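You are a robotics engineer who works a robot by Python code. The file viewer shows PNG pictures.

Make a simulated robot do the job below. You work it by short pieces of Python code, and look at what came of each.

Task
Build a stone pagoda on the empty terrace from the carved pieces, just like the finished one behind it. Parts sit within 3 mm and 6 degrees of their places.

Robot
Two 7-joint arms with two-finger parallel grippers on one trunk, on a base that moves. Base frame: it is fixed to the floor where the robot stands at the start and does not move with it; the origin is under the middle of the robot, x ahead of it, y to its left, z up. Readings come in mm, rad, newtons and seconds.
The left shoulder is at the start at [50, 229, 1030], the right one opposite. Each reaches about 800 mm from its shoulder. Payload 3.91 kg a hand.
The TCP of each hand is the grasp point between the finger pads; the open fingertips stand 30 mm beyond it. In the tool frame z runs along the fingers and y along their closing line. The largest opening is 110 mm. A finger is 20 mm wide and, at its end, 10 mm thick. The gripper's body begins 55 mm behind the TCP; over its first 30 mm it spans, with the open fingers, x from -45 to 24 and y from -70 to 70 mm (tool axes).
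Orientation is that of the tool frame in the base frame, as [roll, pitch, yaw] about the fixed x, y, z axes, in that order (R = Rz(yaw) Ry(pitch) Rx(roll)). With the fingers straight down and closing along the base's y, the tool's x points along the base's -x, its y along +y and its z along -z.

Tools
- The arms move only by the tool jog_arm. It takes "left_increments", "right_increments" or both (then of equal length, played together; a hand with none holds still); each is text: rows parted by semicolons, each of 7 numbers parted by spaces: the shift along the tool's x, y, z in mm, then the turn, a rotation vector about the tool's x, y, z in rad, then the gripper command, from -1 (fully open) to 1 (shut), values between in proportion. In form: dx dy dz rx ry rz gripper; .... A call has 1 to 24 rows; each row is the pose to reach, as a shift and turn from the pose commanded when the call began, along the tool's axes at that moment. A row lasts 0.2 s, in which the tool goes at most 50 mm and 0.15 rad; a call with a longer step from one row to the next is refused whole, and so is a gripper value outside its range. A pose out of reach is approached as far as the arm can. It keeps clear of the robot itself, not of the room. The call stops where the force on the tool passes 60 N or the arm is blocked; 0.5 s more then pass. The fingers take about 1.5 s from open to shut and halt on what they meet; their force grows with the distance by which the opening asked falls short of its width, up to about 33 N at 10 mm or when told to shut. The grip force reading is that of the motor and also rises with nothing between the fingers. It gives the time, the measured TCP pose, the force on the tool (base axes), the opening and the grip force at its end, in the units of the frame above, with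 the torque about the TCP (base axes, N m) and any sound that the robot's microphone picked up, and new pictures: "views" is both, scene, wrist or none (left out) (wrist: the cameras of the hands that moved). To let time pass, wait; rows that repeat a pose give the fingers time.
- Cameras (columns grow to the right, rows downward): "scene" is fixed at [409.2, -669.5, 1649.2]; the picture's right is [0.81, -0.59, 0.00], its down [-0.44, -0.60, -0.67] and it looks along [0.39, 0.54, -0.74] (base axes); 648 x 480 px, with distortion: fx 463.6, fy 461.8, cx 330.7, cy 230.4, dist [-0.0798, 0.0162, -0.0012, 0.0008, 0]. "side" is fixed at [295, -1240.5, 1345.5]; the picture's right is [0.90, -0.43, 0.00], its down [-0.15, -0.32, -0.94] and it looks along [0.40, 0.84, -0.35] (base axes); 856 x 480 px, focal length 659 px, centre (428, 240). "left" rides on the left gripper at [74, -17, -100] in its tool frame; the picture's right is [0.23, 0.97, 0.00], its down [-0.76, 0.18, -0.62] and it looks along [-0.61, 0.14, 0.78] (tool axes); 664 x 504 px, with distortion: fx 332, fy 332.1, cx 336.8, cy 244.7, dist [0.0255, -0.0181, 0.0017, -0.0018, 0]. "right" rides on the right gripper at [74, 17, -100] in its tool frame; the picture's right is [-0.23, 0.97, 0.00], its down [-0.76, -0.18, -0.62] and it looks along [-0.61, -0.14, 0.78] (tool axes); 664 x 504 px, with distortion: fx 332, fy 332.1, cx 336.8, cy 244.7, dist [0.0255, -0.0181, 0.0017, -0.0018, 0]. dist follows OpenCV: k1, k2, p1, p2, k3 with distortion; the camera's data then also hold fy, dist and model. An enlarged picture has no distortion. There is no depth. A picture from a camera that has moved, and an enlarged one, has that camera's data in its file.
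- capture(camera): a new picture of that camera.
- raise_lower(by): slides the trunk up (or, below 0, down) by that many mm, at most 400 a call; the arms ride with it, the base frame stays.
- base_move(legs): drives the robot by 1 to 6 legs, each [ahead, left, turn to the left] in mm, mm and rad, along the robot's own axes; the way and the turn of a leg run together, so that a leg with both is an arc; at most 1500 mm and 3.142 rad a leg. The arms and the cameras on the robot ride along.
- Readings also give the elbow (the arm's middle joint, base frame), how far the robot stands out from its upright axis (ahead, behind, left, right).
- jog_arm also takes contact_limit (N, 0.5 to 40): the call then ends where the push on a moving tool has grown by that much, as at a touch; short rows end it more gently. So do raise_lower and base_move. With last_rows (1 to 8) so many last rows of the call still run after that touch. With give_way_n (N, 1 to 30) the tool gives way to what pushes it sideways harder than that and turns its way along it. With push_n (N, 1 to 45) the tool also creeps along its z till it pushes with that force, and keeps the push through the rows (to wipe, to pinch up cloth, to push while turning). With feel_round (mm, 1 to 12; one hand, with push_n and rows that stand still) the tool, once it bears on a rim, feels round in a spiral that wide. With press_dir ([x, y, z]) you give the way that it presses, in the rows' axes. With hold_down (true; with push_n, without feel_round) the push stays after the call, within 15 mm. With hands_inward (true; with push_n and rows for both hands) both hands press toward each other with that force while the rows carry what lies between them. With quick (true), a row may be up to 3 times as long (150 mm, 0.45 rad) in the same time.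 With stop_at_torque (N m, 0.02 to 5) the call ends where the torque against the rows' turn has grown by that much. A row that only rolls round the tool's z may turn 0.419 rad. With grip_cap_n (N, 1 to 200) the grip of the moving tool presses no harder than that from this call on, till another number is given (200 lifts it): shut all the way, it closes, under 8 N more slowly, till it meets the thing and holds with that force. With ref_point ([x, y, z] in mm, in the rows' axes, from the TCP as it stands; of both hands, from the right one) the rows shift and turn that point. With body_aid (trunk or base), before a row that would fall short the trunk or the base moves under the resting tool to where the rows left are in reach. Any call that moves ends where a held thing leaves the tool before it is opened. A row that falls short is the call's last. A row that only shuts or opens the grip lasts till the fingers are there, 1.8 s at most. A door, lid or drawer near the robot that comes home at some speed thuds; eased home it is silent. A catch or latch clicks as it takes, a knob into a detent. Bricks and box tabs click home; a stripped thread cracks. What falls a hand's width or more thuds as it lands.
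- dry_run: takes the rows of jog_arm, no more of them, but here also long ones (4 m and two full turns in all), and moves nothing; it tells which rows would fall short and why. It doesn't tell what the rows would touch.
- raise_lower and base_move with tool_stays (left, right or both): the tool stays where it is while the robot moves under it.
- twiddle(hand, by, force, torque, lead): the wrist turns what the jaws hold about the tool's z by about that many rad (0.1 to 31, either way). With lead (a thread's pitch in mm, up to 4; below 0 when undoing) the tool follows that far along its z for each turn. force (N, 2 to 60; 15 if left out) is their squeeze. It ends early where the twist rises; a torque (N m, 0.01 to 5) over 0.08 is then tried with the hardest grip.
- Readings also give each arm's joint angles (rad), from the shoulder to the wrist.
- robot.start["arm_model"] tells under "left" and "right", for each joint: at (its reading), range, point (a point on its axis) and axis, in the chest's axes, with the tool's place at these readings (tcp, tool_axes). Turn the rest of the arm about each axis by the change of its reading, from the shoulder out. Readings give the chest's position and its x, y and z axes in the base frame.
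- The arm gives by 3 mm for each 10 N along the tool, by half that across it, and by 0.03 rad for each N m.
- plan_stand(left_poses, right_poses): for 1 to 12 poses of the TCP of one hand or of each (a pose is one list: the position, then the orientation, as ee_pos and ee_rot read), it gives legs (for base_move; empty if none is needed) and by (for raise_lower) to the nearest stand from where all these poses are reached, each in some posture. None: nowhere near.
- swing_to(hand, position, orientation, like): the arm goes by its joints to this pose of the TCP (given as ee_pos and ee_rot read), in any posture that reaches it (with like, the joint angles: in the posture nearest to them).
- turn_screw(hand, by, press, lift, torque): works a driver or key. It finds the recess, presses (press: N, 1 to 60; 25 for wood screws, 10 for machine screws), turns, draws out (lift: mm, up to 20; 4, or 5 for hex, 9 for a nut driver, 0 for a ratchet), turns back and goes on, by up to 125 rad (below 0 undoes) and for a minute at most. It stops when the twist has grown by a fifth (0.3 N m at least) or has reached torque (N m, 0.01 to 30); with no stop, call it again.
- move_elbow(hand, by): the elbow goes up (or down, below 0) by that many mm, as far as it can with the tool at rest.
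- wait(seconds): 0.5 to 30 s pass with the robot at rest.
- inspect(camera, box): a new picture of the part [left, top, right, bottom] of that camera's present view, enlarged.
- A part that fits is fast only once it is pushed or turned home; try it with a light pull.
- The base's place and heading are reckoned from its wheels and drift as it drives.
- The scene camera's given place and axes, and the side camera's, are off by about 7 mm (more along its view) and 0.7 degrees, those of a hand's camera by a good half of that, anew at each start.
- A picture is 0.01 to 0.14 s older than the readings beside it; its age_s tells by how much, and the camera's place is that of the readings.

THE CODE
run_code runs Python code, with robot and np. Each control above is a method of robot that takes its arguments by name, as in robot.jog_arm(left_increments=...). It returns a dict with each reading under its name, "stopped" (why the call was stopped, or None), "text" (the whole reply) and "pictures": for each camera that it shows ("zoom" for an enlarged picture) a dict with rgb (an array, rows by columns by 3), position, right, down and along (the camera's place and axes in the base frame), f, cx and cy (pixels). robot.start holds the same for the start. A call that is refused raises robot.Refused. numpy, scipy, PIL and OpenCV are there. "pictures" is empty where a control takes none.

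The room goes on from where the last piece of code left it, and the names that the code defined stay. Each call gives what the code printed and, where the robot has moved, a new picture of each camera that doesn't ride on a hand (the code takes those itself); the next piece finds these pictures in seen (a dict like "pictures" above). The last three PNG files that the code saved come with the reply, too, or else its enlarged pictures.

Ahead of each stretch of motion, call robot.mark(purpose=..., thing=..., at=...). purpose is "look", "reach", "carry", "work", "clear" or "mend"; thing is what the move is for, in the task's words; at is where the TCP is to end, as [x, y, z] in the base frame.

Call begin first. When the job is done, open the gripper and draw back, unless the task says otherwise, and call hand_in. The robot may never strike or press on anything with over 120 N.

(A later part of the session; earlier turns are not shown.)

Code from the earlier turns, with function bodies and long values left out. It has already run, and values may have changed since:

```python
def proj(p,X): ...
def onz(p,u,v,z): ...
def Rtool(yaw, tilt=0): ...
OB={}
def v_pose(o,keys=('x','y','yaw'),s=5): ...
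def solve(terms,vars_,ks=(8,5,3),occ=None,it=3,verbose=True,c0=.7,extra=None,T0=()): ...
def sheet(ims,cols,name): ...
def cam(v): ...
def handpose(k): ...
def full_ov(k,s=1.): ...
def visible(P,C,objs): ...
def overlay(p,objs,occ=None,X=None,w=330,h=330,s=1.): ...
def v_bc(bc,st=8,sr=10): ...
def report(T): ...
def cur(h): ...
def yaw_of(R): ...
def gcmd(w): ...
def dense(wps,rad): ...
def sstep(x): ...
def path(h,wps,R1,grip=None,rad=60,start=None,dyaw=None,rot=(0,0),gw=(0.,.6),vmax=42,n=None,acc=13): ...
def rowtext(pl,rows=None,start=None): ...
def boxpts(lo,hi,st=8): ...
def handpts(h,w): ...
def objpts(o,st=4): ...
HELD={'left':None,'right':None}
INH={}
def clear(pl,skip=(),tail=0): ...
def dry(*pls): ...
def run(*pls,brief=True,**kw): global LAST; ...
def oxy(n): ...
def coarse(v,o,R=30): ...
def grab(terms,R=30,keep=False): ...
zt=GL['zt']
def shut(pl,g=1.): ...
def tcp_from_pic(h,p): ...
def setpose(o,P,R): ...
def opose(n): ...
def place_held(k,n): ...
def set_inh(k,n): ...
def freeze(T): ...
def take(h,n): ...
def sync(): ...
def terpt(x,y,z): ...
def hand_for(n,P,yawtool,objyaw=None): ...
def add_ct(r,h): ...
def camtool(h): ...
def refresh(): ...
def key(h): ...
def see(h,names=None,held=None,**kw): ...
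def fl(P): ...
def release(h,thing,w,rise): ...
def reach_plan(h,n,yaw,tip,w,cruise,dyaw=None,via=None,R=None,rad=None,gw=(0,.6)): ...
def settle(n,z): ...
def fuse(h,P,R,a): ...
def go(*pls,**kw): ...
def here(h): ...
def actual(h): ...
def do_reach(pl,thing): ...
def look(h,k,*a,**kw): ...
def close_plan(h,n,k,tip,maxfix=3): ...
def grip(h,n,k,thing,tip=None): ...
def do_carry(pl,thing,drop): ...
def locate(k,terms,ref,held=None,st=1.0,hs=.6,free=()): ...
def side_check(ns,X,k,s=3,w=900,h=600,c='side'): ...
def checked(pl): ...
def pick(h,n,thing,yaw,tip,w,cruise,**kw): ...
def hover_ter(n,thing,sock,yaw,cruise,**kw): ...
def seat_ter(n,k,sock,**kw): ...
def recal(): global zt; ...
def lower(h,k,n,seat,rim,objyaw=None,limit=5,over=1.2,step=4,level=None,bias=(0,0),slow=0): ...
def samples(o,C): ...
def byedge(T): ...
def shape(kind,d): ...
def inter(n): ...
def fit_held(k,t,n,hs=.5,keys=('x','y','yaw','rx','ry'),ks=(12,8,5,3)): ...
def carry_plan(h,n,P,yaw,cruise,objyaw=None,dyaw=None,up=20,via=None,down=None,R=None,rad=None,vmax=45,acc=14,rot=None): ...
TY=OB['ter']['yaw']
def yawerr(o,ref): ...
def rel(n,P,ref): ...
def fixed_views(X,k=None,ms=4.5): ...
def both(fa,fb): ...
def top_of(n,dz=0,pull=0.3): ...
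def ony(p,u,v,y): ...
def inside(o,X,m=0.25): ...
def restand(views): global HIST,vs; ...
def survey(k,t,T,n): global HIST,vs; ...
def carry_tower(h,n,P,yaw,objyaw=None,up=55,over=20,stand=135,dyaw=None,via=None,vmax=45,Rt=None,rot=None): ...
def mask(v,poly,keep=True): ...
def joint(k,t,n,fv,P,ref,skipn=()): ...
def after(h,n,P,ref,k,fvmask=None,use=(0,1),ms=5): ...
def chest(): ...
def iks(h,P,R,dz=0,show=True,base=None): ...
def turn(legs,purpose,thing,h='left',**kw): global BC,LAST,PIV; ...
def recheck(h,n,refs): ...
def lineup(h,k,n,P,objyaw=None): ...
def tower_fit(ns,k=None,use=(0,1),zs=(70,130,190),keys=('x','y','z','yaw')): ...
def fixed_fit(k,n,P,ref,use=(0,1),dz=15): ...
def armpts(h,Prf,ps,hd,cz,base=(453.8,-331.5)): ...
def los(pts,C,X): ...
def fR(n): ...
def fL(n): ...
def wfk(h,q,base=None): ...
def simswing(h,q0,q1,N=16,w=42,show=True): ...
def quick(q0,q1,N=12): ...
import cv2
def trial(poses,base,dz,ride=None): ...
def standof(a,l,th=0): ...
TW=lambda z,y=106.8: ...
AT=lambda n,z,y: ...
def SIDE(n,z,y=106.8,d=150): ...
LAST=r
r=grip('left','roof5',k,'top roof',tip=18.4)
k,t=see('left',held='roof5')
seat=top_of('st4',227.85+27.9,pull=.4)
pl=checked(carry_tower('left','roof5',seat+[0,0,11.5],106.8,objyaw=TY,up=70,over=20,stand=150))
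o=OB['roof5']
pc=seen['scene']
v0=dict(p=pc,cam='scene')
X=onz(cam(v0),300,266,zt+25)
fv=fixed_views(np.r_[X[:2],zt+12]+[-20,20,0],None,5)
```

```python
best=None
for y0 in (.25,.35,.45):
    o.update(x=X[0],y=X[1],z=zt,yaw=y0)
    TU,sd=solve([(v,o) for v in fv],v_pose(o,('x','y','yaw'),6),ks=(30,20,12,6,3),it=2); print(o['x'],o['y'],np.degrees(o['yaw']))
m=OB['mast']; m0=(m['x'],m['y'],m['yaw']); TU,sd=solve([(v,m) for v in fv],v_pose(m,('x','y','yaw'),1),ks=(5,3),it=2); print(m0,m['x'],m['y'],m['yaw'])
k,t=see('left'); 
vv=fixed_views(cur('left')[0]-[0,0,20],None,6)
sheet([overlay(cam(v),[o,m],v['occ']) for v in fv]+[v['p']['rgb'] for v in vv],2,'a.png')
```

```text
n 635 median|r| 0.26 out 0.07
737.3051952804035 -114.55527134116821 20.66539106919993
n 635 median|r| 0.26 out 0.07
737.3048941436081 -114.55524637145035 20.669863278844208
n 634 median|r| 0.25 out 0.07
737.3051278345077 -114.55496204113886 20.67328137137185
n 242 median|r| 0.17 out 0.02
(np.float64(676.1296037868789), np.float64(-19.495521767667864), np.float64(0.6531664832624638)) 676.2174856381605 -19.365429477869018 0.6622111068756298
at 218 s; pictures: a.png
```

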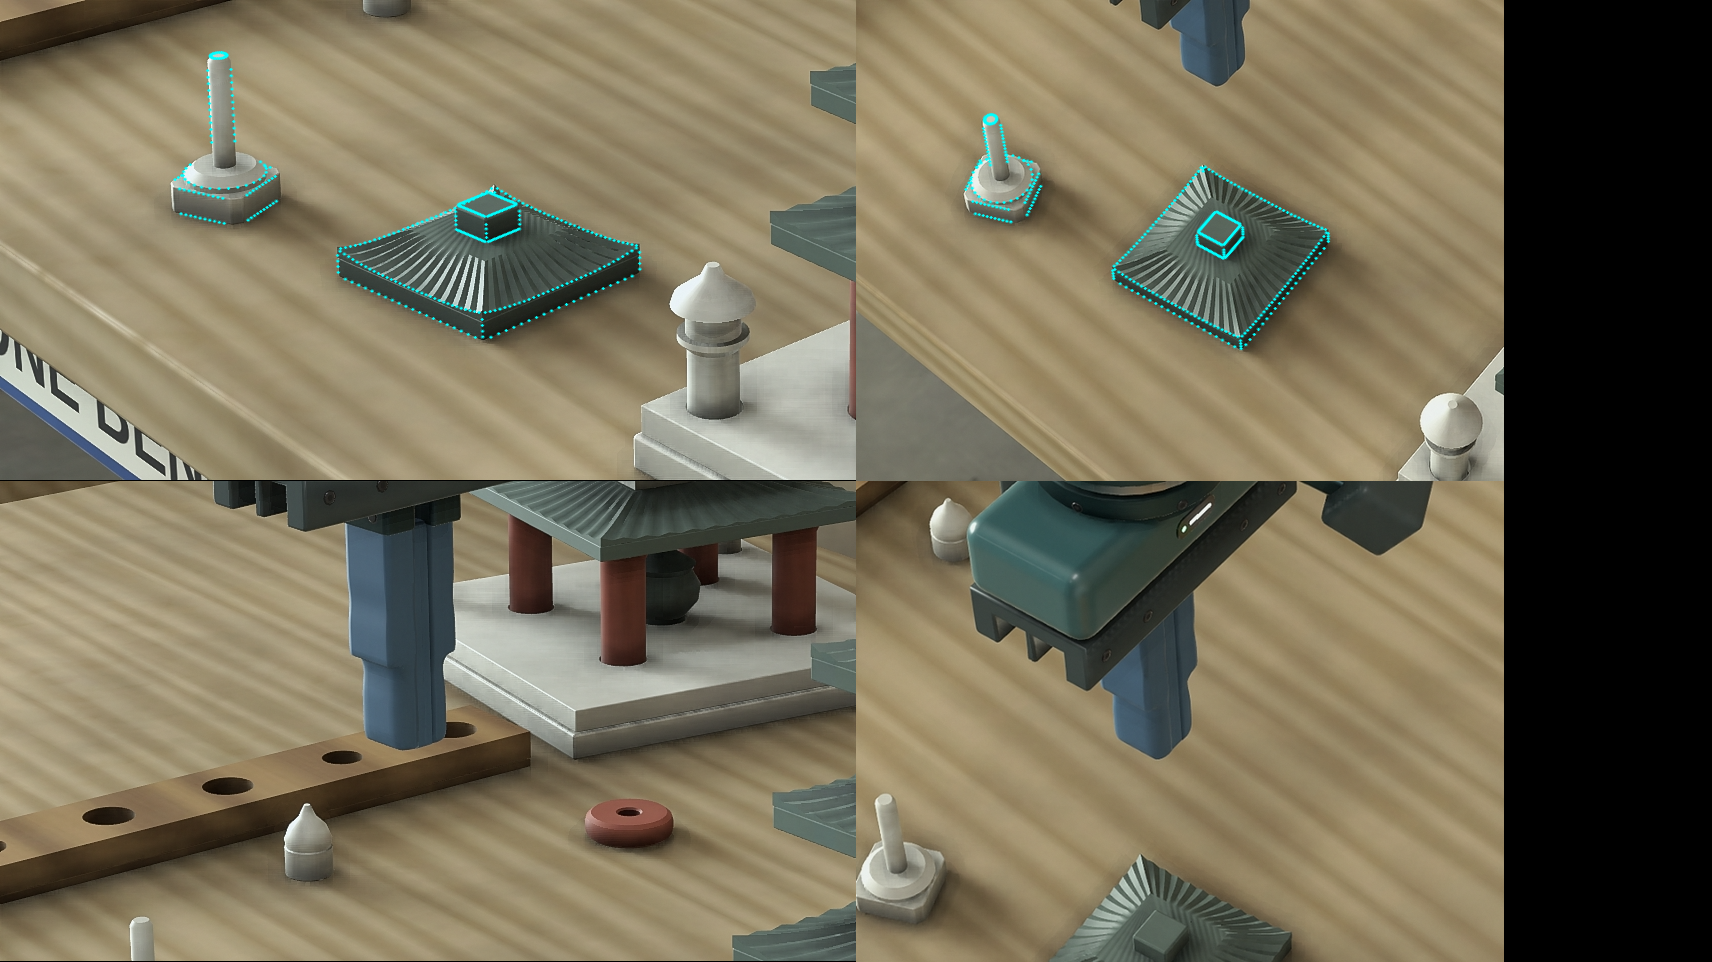

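```python
S=here('left'); R=Rtool(o['yaw']+np.pi/2); tgt=np.r_[oxy('roof5'),zt+20+30]
pl=path('left',[tgt+[0,0,45],tgt],R,grip=gcmd(35),start=S,rad=[(40,25)],rot=(0,30),gw=(0,.15),acc=10); clear(pl); checked(pl)
robot.mark(purpose='mend',thing='top roof',at=fl(tgt)); r=go(pl); assert not r['stopped']
k,t=see('left'); T=grab(t); survey(k,t,T,'roof5')
fv=fixed_views(np.r_[oxy('roof5'),zt+22],k,6)
print('tips above table',handpose(k)[0][2]-30-zt)
sheet([overlay(cam(v),[o],v['occ'],np.r_[oxy('roof5'),zt+22],664,504,2.5) for v in fv],2,'a.png')
```

```text
left 8 rows; near: {'fing-roof5': (6.9, 7), 'fing-table': (20.0, 7)}
left t 220.3 stop None at [ 736.95 -113.28  828.97] err [-0.35  1.28 -2.05] mrad [ 1.71  0.35 -0.8 ] F [-0.9, -0.8, -0.2] w 34.6 grip 0.0 q [1.454, 0.988, -2.107, 2.068, -1.967, 1.063, 0.316] elbow [709.0, 139.1, 1174.4] chest z 1204.4
["left joints allow a turn about the tool's z of: [3.316, -2.793]"]
   vs tracked aim [-0.35  1.28 -2.05] [ 1.71  0.35 -0.8 ]
roof5 [ 0.64 -1.41 -0.18 -0.05]; 
n 247 median|r| 0.29 out 0.02
stop [-0.46  1.01  0.2   0.27 -0.01  0.  ]
{(0, '-y'): (20, -0.0), (1, '-y'): (8, -0.5), (2, '+x'): (20, -0.2), (2, '+y'): (20, -0.3), (2, '-x'): (20, -0.1), (2, '-y'): (20, 0.1), (3, '-y'): (8, 0.3), (4, '+x'): (21, 0.3), (4, '+y'): (20, 0.5), (4, '-x'): (17, 0.1), (4, '-y'): (32, -0.3), (5, '+x'): (20, -0.3), (5, '-y'): (20, -0.0)}
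roof5 in hand [ 2.52 -0.22 48.25] lean mrad [-2.85 -0.39] yaw 0.12
tips above table 18.25849472138691
at 220 s; pictures: scene, side, a.png
```

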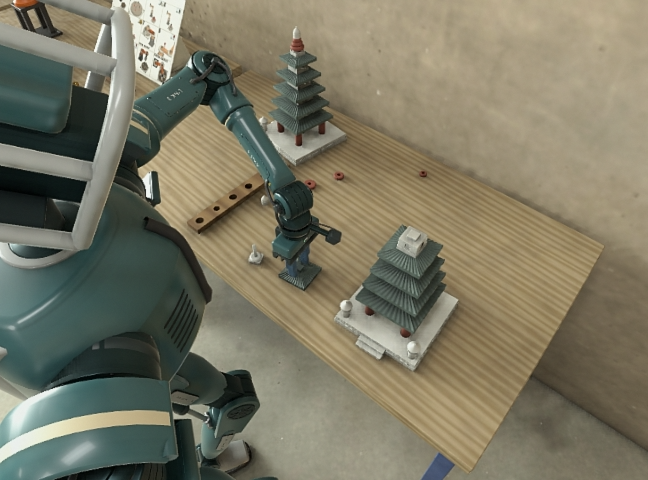

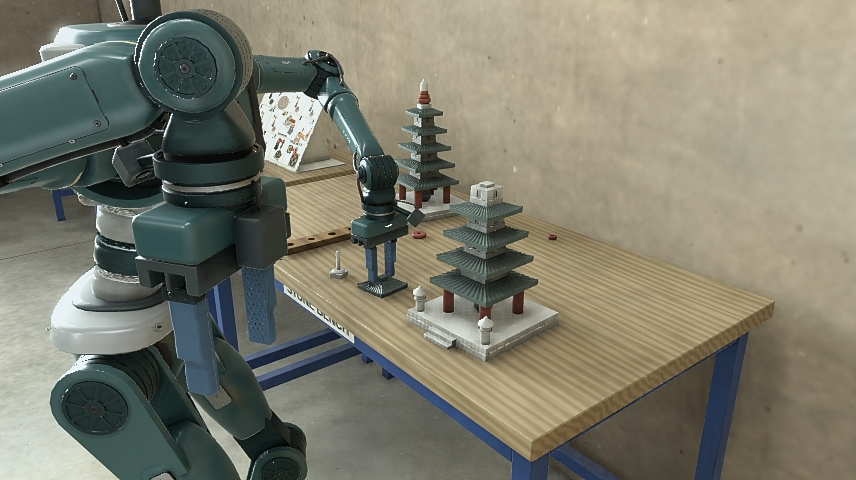

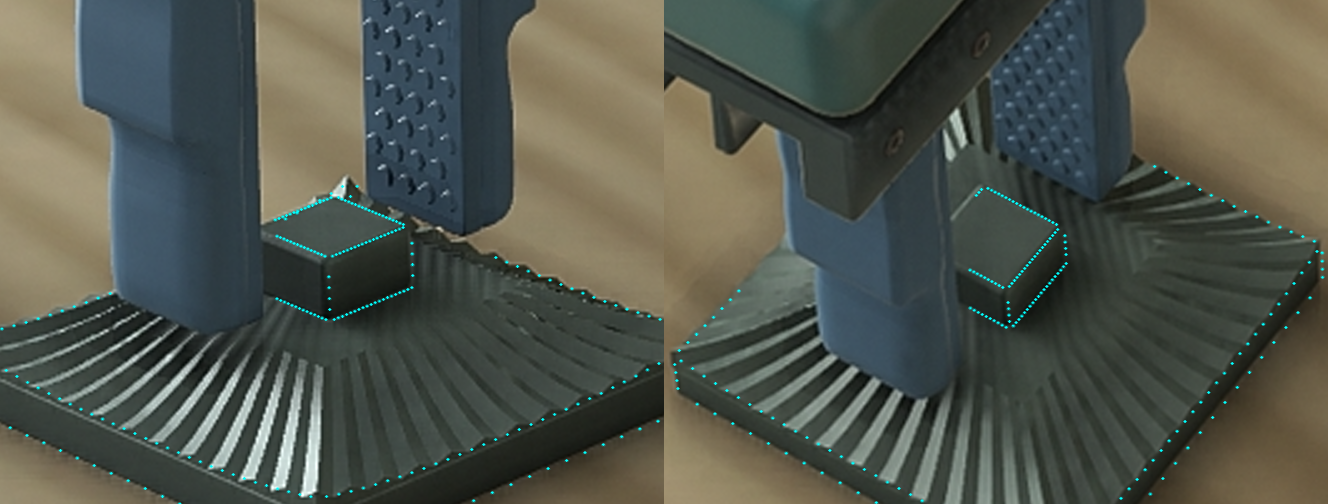

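```python
P,R=handpose(k); w=LAST['left_gripper_width']; ims=[]
for v in fv:
    p=cam(v); im=cv2.resize(v['p']['rgb'],None,fx=4,fy=4,interpolation=cv2.INTER_CUBIC).copy()
    for sg in(1,-1):
        for z,col in((30,(255,0,0)),(27,(255,255,0))):
            L=np.array([[x,sg*w/2,z] for x in np.linspace(-10,10,11)]+[[10,sg*(w/2+y),z] for y in (2,4,6,8,10)]+[[x,sg*(w/2+10),z] for x in np.linspace(-10,10,11)])@R.T+P
            for u in proj(p,L): cv2.circle(im,(int(u[0]*4+1.5),int(u[1]*4+1.5)),2,col,-1)
    c=(proj(p,np.array([np.r_[oxy('roof5'),zt+24]]))[0]*4).astype(int); ims.append(im[c[1]-260:c[1]+260,c[0]-400:c[0]+400])
sheet(ims,2,'a.png')
```

```text
at 220 s; pictures: a.png
```

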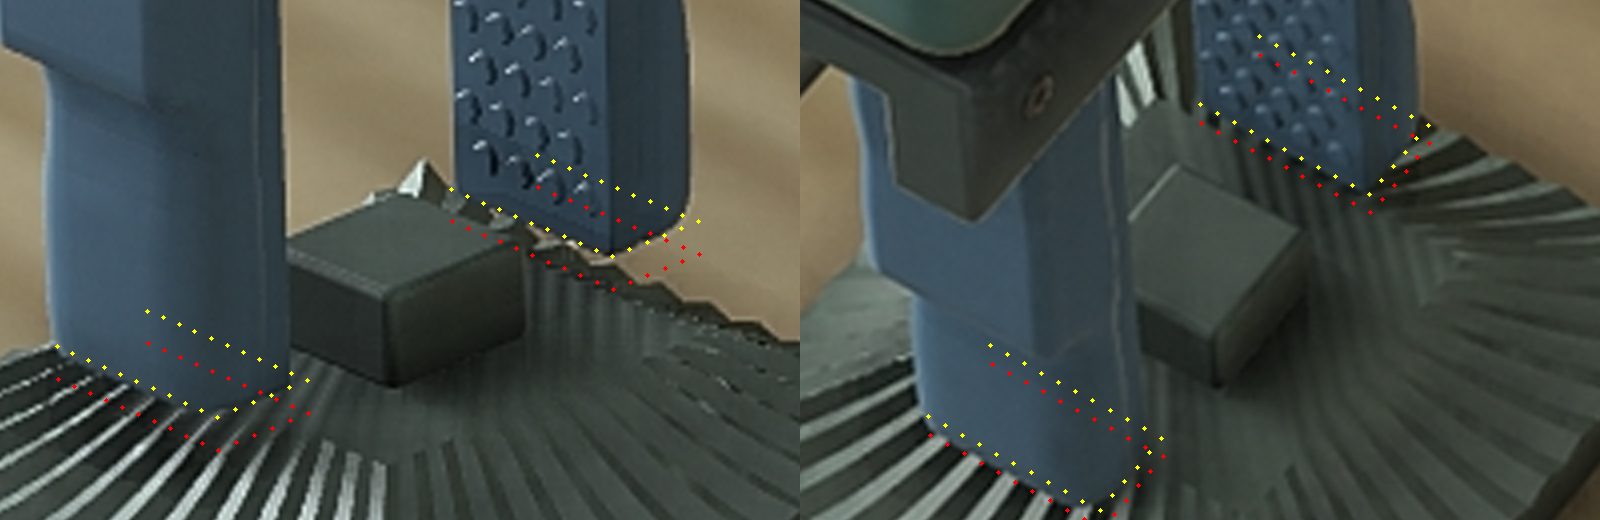

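```python
Pc,Rc=here('left'); p=INH['roof5'][0]; P1=Pc+Rc@[p[0]-.3,p[1],0]; g=gcmd(24); z0=handpose(k)[0][2]
rows=[(P1-[0,0,z],Rc,g) for z in (.5,1.5,2.5,3.3,4.1,4.9,5.7,6.5)]
robot.mark(purpose='mend',thing='top roof',at=fl(P1-[0,0,4.3])); r=go(dict(h='left',start=(Pc,Rc),rows=rows),contact_limit=2.5)
k,t=see('left'); T=grab(t); survey(k,t,T,'roof5')
def tipview(k,X,zs=(30,27),ms=6):
    P,R=handpose(k); w=LAST['left_gripper_width']; ims=[]
    for v in fixed_views(X,k,ms):
        p=cam(v); im=cv2.resize(v['p']['rgb'],None,fx=4,fy=4,interpolation=cv2.INTER_CUBIC).copy()
        for sg in(1,-1):
            for z,col in zip(zs,((255,0,0),(255,255,0))):
                L=np.array([[x,sg*w/2,z] for x in np.linspace(-10,10,11)]+[[10,sg*(w/2+y),z] for y in (2,4,6,8,10)])@R.T+P
                for u in proj(p,L): cv2.circle(im,(int(u[0]*4+1.5),int(u[1]*4+1.5)),2,col,-1)
        c=(proj(p,np.array([X]))[0]*4).astype(int); ims.append(im[c[1]-260:c[1]+260,c[0]-400:c[0]+400])
    sheet(ims,2,'a.png')
print('TCP above table',handpose(k)[0][2]-zt); tipview(k,np.r_[oxy('roof5'),zt+24])
```

```text
left t 222.1 stop stopped in row 6 (left hand): the force on the tool changed by as much as was asked; the commanded pose now lies on the row's line, as far along as the tool got at [ 738.16 -116.57  827.37] err [ 0.04 -0.66  3.88] mrad [ 0.85  0.18 -0.4 ] F [0.2, 0.0, 0.9] w 23.7 grip 0.2 q [1.445, 0.976, -2.103, 2.056, -1.969, 1.059, 0.319] elbow [710.8, 138.2, 1169.9] chest z 1204.4
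["left joints allow a turn about the tool's z of: [3.316, -2.793]", "stopped in row 6 (left hand): the force on the tool changed by as much as was asked; the commanded pose now lies on the row's line, as far along as the tool got"]
roof5 [ 0.99 -1.56  0.88  0.01]; 
n 238 median|r| 0.36 out 0.03
stop [-0.71  1.12 -0.85  0.23 -0.09  0.  ]
{(0, '-y'): (20, 0.0), (2, '+x'): (20, -0.2), (2, '+y'): (20, -0.4), (2, '-x'): (20, 0.2), (2, '-y'): (20, 0.2), (3, '-y'): (7, 0.1), (4, '+x'): (19, 0.2), (4, '+y'): (13, 0.3), (4, '-x'): (19, -0.1), (4, '-y'): (32, -0.4), (5, '+x'): (20, -0.3), (5, '-y'): (19, -0.4)}
roof5 in hand [-0.36 -0.27 45.69] lean mrad [-2.56 -0.21] yaw 0.13
TCP above table 45.69350805600186
at 222 s; pictures: scene, side, a.png
```

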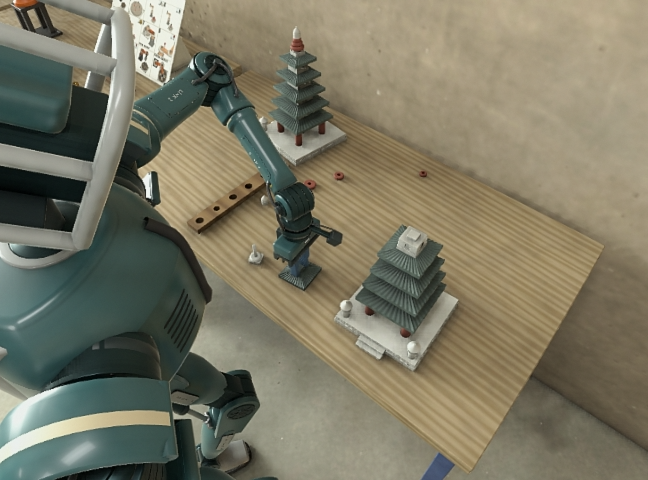

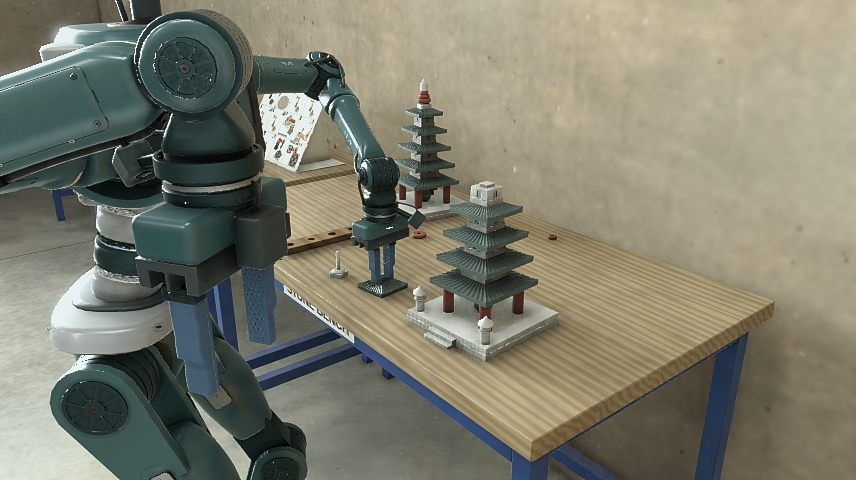

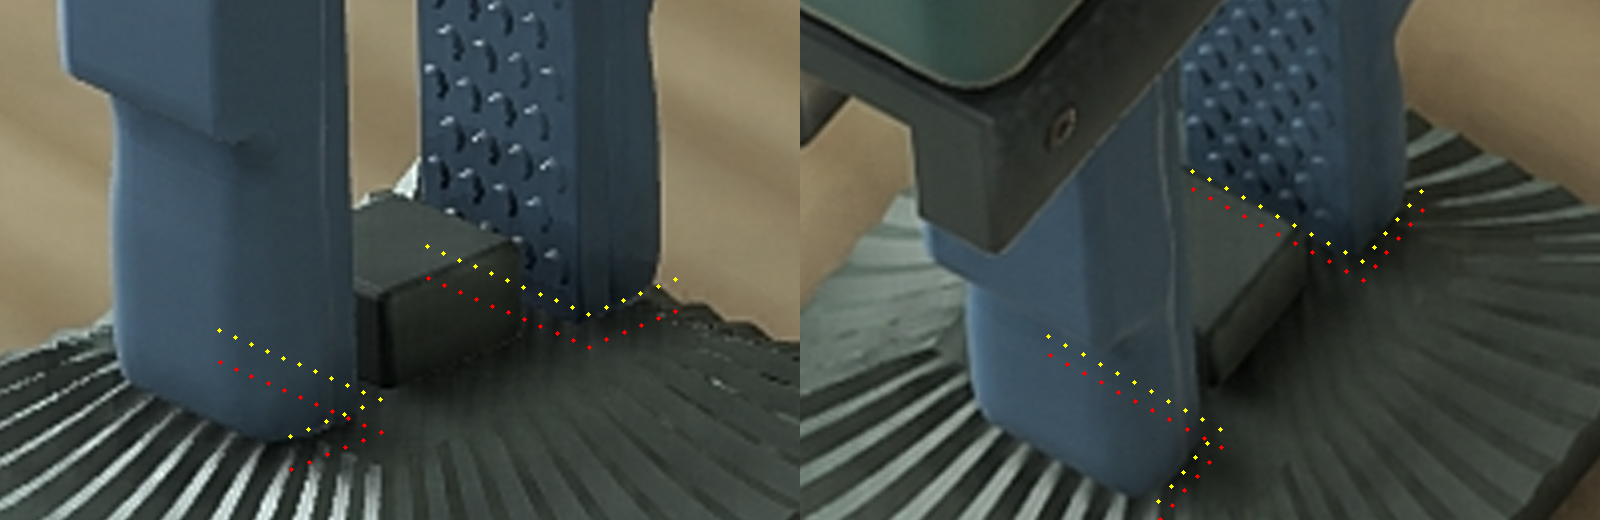

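```python
TIP=28.5
pl=close_plan('left','roof5',k,None); robot.mark(purpose='mend',thing='top roof',at=fl(pl['rows'][-1][0])); r=go(pl); take('left','roof5')
k,t=see('left',held='roof5'); fit_held(k,t,'roof5',keys=('x','y','yaw'))
S=here('left'); pl=path('left',[S[0]+[0,0,22]],S[1],start=S,acc=5,vmax=10); print(len(pl['rows']))
robot.mark(purpose='carry',thing='top roof',at=fl(seat+[0,0,45.7])); r=go(pl); assert not r['stopped']
k,t=see('left',held='roof5'); fit_held(k,t,'roof5',hs=2.0); tipview(k,cur('left')[0]-[0,0,25])
```

```text
line-up [0. 0. 0.] 0
left t 222.7 stop None at [ 738.06 -116.57  827.57] err [-0.1 -0.   0.2] mrad [0. 0. 0.] F [0.8, 0.4, 0.7] w 15.4 grip 32.4 q [1.445, 0.976, -2.103, 2.058, -1.969, 1.059, 0.319] elbow [710.8, 138.2, 1169.9] chest z 1204.4
["left joints allow a turn about the tool's z of: [3.316, -2.793]"]
   vs tracked aim [-0.1 -0.   0.2] [-0.  0.  0.]
n 194 median|r| 0.4 out 0.01
roof5 in hand [-0.35  0.28 45.83] lean mrad [-2.56 -0.21] yaw -0.04
5
left t 224.0 stop None at [ 737.47 -116.69  850.17] err [-0.64 -0.11  0.7 ] mrad [-0.  0.  0.] F [-0.8, 0.0, -1.1] w 15.3 grip 32.8 q [1.489, 1.007, -2.08, 2.105, -1.93, 1.108, 0.307] elbow [706.2, 144.0, 1181.5] chest z 1204.4
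["left joints allow a turn about the tool's z of: [3.316, -2.793]"]
   vs tracked aim [-0.64 -0.11  0.7 ] [-0.  0.  0.]
n 166 median|r| 0.27 out 0.01
roof5 in hand [-0.4   0.33 45.9 ] lean mrad [-3.57 -1.35] yaw -0.06
at 224 s; pictures: scene, side, a.png
```

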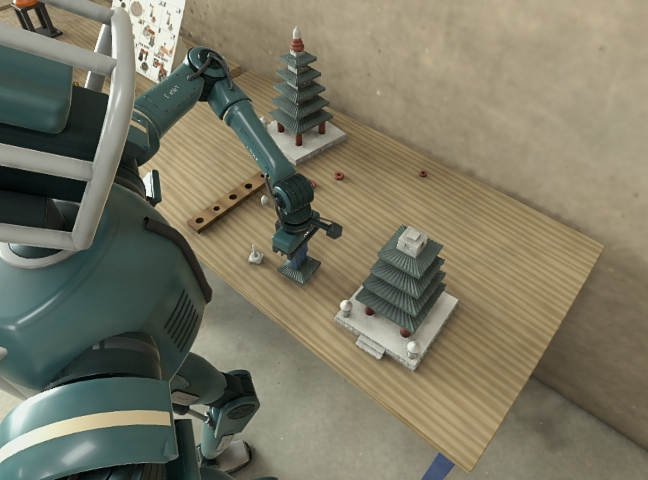

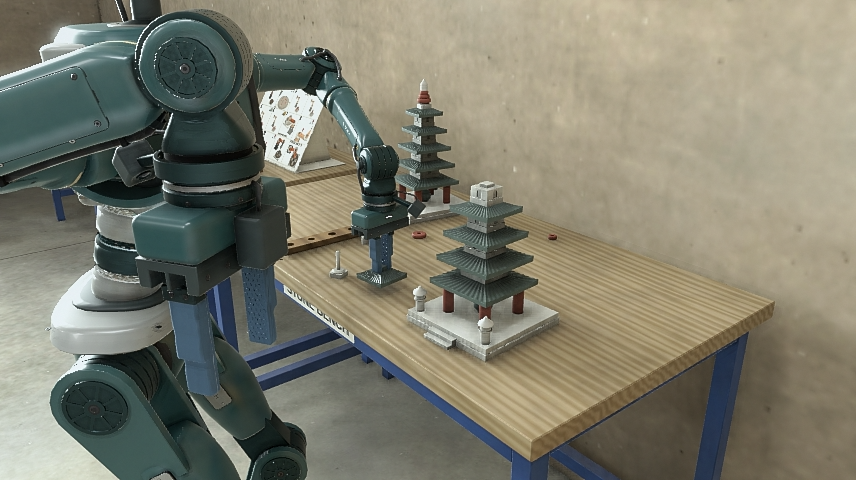

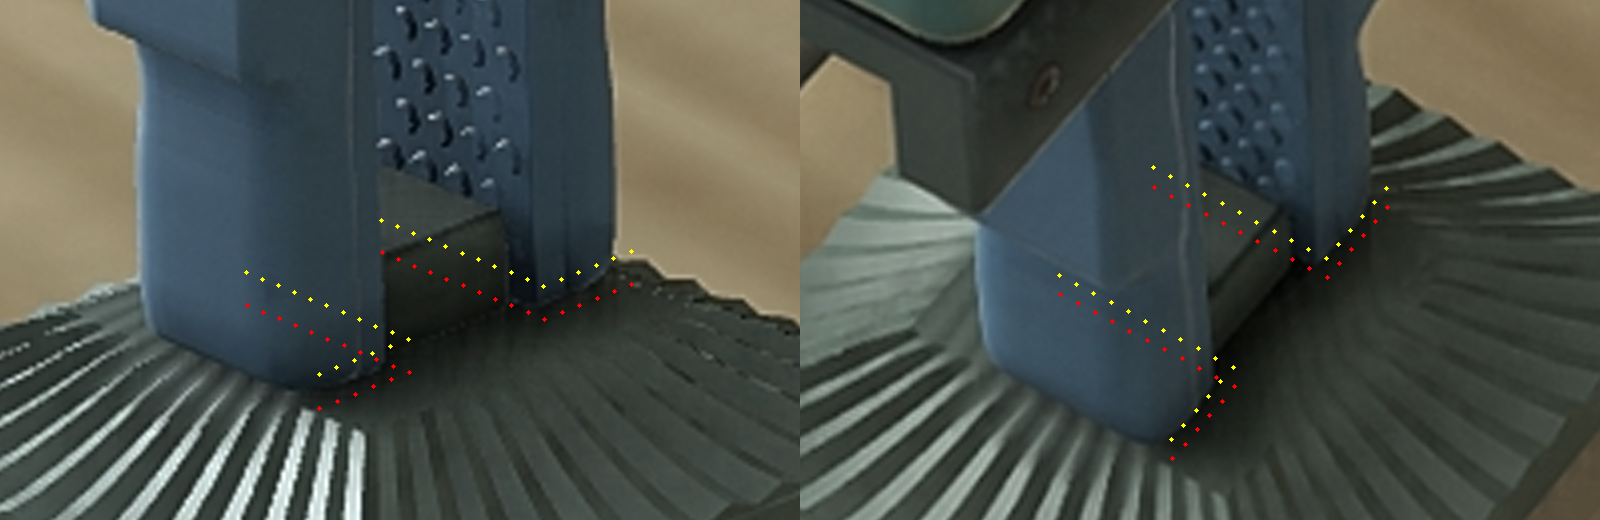

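```python
pl=checked(carry_tower('left','roof5',seat+[0,0,11.5],106.8,objyaw=TY,up=70,over=16,stand=150,vmax=34))
r=do_carry(pl,'top roof',11.5); assert not r['stopped']
k,t=see('left',held='roof5'); fit_held(k,t,'roof5',hs=1.0); fv=fixed_views(seat+[0,0,15],k,6)
joint(k,t,'roof5',fv,seat,TY,skipn=('st3',))
```

```text
left 16 rows; near: {'held-st4': (5.3, 15), 'fing-st4': (21.2, 15), 'held-table': (29.8, 0), 'held-roof4': (30.9, 15)}
left t 227.6 stop None at [ 846.66 -326.29 1092.09] err [-0.02  2.32 -2.08] mrad [-5.62  1.75  1.47] F [0.0, 1.1, -2.6] w 15.3 grip 32.8 q [1.857, 0.358, -1.749, 1.384, -1.293, 1.548, 0.047] elbow [757.1, -44.4, 1282.4] chest z 1203.8
["left joints allow a turn about the tool's z of: [2.967, -3.316]"]
   vs tracked aim [-0.02  2.32 -2.08] [-5.62  1.75  1.47]
n 185 median|r| 0.37 out 0.05
roof5 in hand [-0.37  0.31 45.89] lean mrad [-4.26 -3.36] yaw -0.0
ter [ 0.69 -0.41  0.36 -0.  ]; mast [ 0.83  0.29 -0.18 -0.25]; ring1 [ 0.55 -0.68 -0.04  0.  ]; ring2 [ 1.12 -1.1   0.19  0.  ]; roofA [ 0.47 -0.25  0.05 -0.11]; roof2 [ 1.45  0.18 -0.12  0.28]; roof3 [ 0.75 -0.61  0.36 -0.09]; roof4 [ 0.45  0.06  0.1  -0.13]; 
n 582 median|r| 0.31 out 0.09
hand cam  [-0.74  2.09  9.7  -4.29  3.17  1.84] stop [-0.53 -0.12 -0.46  1.42 -0.18  1.59] [0.06 0.05 0.14]
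n 350 median|r| 0.33 out 0.07
fixed     [-0.83  2.12  9.64 -3.71  0.96  1.2 ] [0.11 0.08 0.08]
n 1102 median|r| 0.32 out 0.08
joint     [-0.76  2.12  9.66 -3.21 -0.99  0.37] stop [-0.55 -0.11 -0.48  1.43 -0.23  1.59] [0.06 0.05 0.06]
roof5 in hand [-0.39  0.31 45.91] lean mrad [-4.42  0.88] yaw -0.09
vs aim [-0.7   1.56 -1.21] [-1.35  0.87  0.47]
at 228 s; pictures: scene, side, a.png
```

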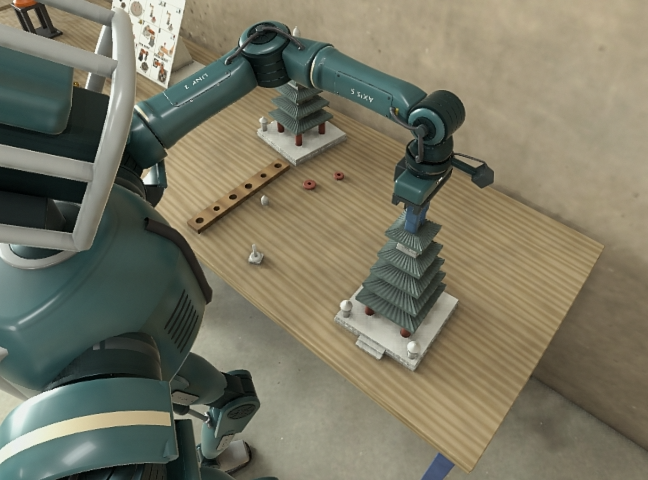

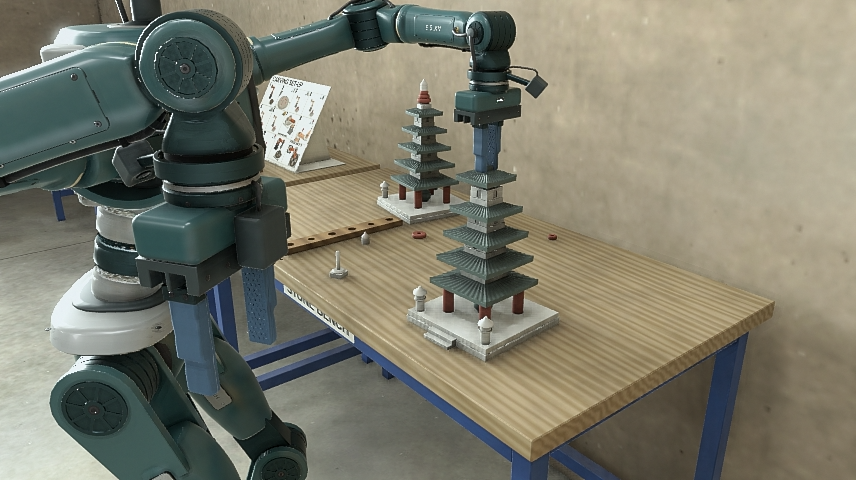

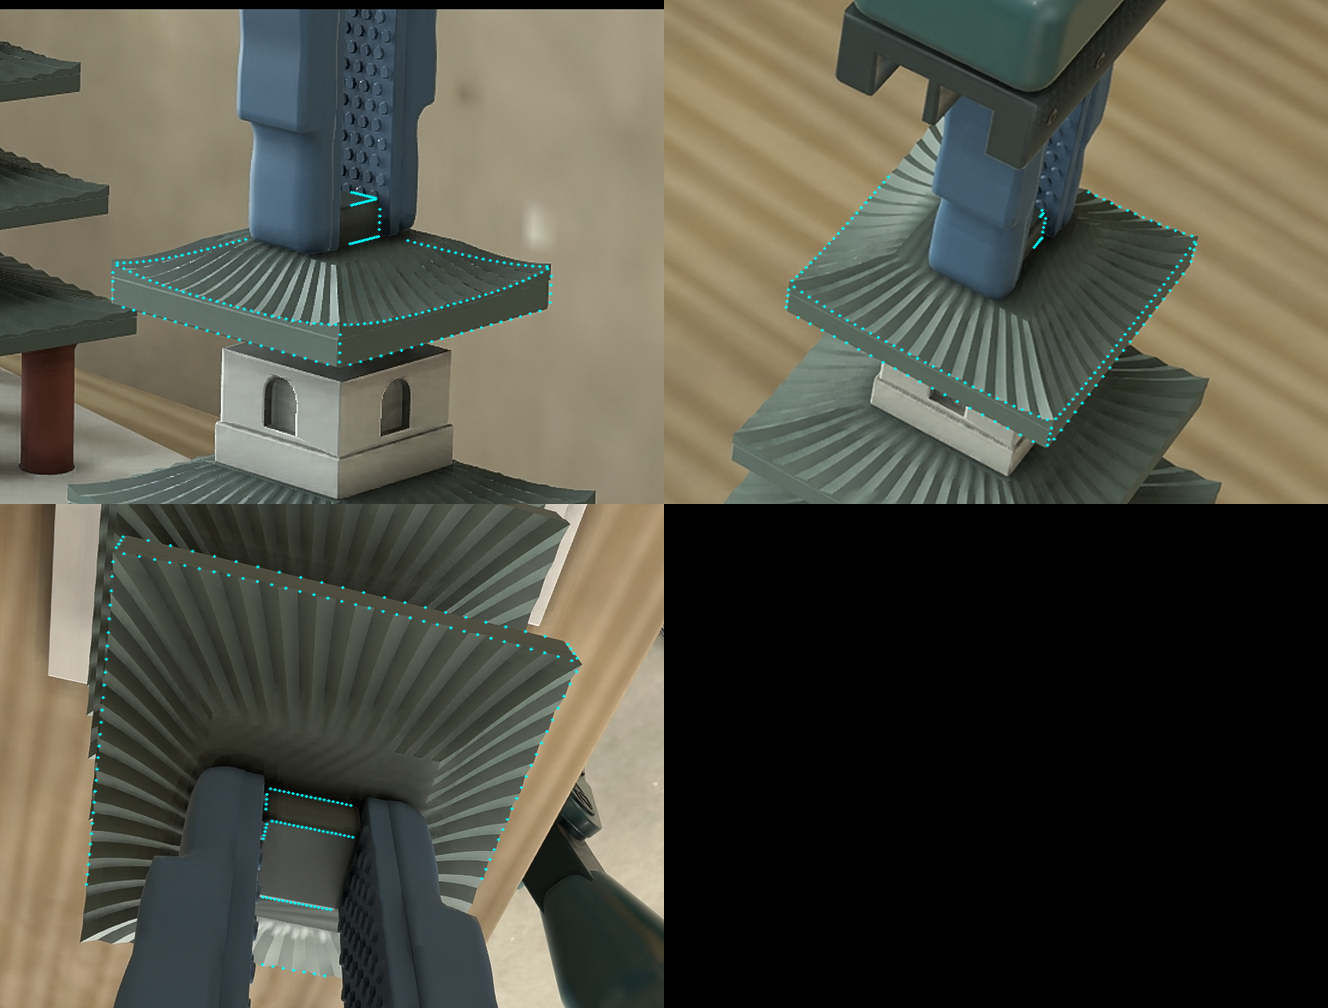

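```python
r=lineup('left',k,'roof5',seat+[0,.2,8.6],TY)
k,t=see('left',held='roof5'); place_held(k,'roof5'); joint(k,t,'roof5',fixed_views(seat+[0,0,15],k,6),seat,TY,skipn=('st3',))
```

```text
shift [ 0.76 -1.92 -1.06]
left t 228.2 stop None at [ 848.66 -330.29 1092.18] err [ 1.94 -2.01  0.91] mrad [-0.67  0.93  0.56] F [0.5, 0.1, -1.9] w 15.3 grip 33.2 q [1.854, 0.351, -1.747, 1.372, -1.293, 1.548, 0.045] elbow [755.9, -44.3, 1283.7] chest z 1203.8
["left joints allow a turn about the tool's z of: [2.967, -3.316]"]
   vs tracked aim [ 1.23 -0.45 -0.3 ] [-2.02  1.81  1.03]
ter [ 1.62 -1.54  0.16  0.07]; mast [ 1.82 -1.03 -0.11 -0.53]; ring1 [ 1.32 -2.41 -0.    0.  ]; ring2 [ 1.76 -2.77  0.13  0.  ]; roofA [ 1.41 -1.34 -0.18 -0.1 ]; roof2 [ 2.47 -0.94 -0.11  0.29]; roof3 [ 1.8  -1.55 -0.06 -0.26]; roof4 [ 1.56 -0.94 -0.13 -0.13]; 
n 494 median|r| 0.32 out 0.09
hand cam  [ 0.19 -0.29  8.97 -2.5  -0.08  0.88] stop [-1.73  0.85 -0.25  1.85 -1.14  1.49] [0.08 0.05 0.14]
n 324 median|r| 0.39 out 0.07
fixed     [ 0.34  0.25  9.02 -2.47 -0.29  1.07] [0.11 0.09 0.08]
n 1011 median|r| 0.43 out 0.09
joint     [ 0.22 -0.06  9.21 -0.85 -0.08 -0.57] stop [-1.76  0.99  0.02  1.2  -1.3   1.54] [0.07 0.06 0.07]
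roof5 in hand [-0.49  0.23 45.94] lean mrad [-2.17  1.41] yaw -0.17
vs aim [-0.86  1.31 -0.48] [-0.7   1.08  0.72]
at 228 s; pictures: scene, side, a.png
```

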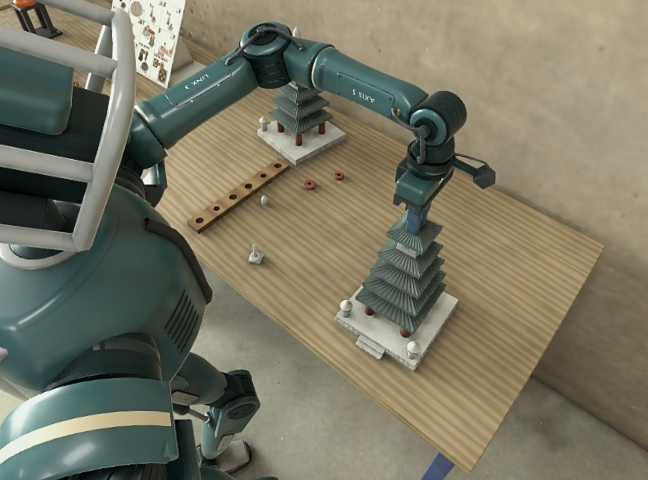

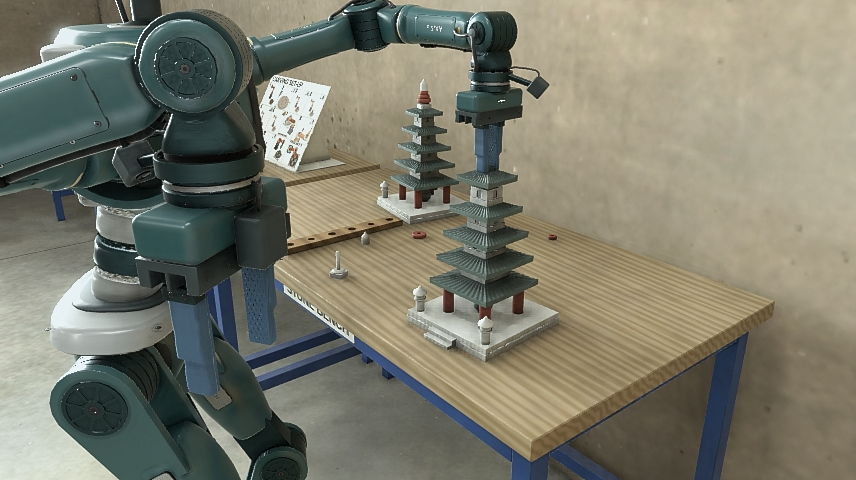

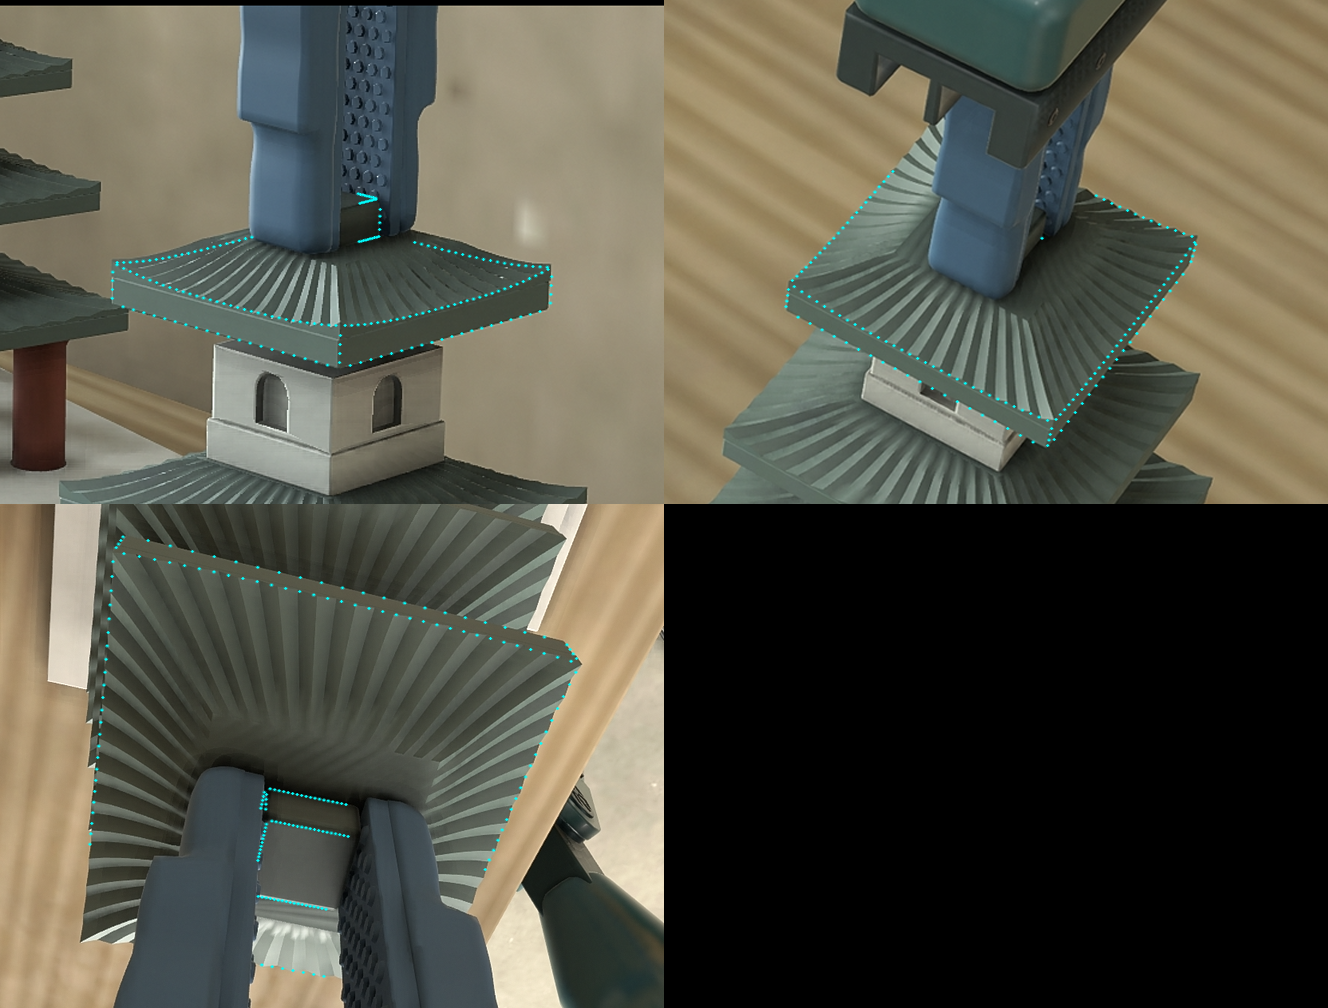

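```python
r=lower('left',k,'roof5',seat,6.3,objyaw=TY,limit=6,over=1.5,step=3,level=False,bias=(-.25,.2))
k,t=see('left',held='roof5'); place_held(k,'roof5'); joint(k,t,'roof5',fixed_views(seat+[0,0,15],k,6),seat,TY,skipn=('st3',))
```

```text
shift [-0.47  0.26 -9.21] turn mrad [0. 0. 0.]
left t 229.5 stop None at [ 848.06 -329.38 1083.08] err [ 1.59 -0.99  1.88] mrad [-2.63 -0.4   0.01] F [-0.6, -1.0, 1.3] w 15.3 grip 33.3 q [1.84, 0.353, -1.754, 1.382, -1.306, 1.532, 0.049] elbow [756.0, -42.0, 1276.8] chest z 1203.9
["left joints allow a turn about the tool's z of: [2.967, -3.316]"]
   vs tracked aim [0.71 0.32 1.4 ] [-3.33  0.68  0.72]
ter [ 2.75 -1.77  0.34  0.02]; L2 [ 2.42 -1.37 -0.23  0.  ]; mast [ 3.23 -1.69 -0.16 -0.25]; ring2 [ 3.02 -2.67  0.15  0.  ]; roofA [ 2.33 -1.46  0.08 -0.1 ]; roof2 [ 3.06 -1.08 -0.2   0.25]; roof3 [ 1.5  -1.91 -1.37  0.03]; roof4 [ 0.55 -1.06 -1.37 -0.03]; 
n 523 median|r| 0.37 out 0.12
hand cam  [-0.04  0.04  0.1  -0.28 -1.37 -1.23] stop [-1.97  0.74 -0.45  2.86  1.85  1.61] [0.07 0.05 0.13]
n 331 median|r| 0.37 out 0.08
fixed     [-0.1  -0.17  0.13  0.04 -0.44 -0.17] [0.11 0.09 0.09]
n 1038 median|r| 0.38 out 0.09
joint     [-0.09 -0.13  0.11 -0.54 -1.46  0.52] stop [-1.98  0.71 -0.57  3.08  1.87  1.57] [0.06 0.05 0.07]
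roof5 in hand [-0.37  0.31 45.82] lean mrad [-2.66  1.36] yaw -0.07
vs aim [-0.74  1.08  1.01] [ 0.09 -0.19  0.02]
at 230 s; pictures: scene, side, a.png
```

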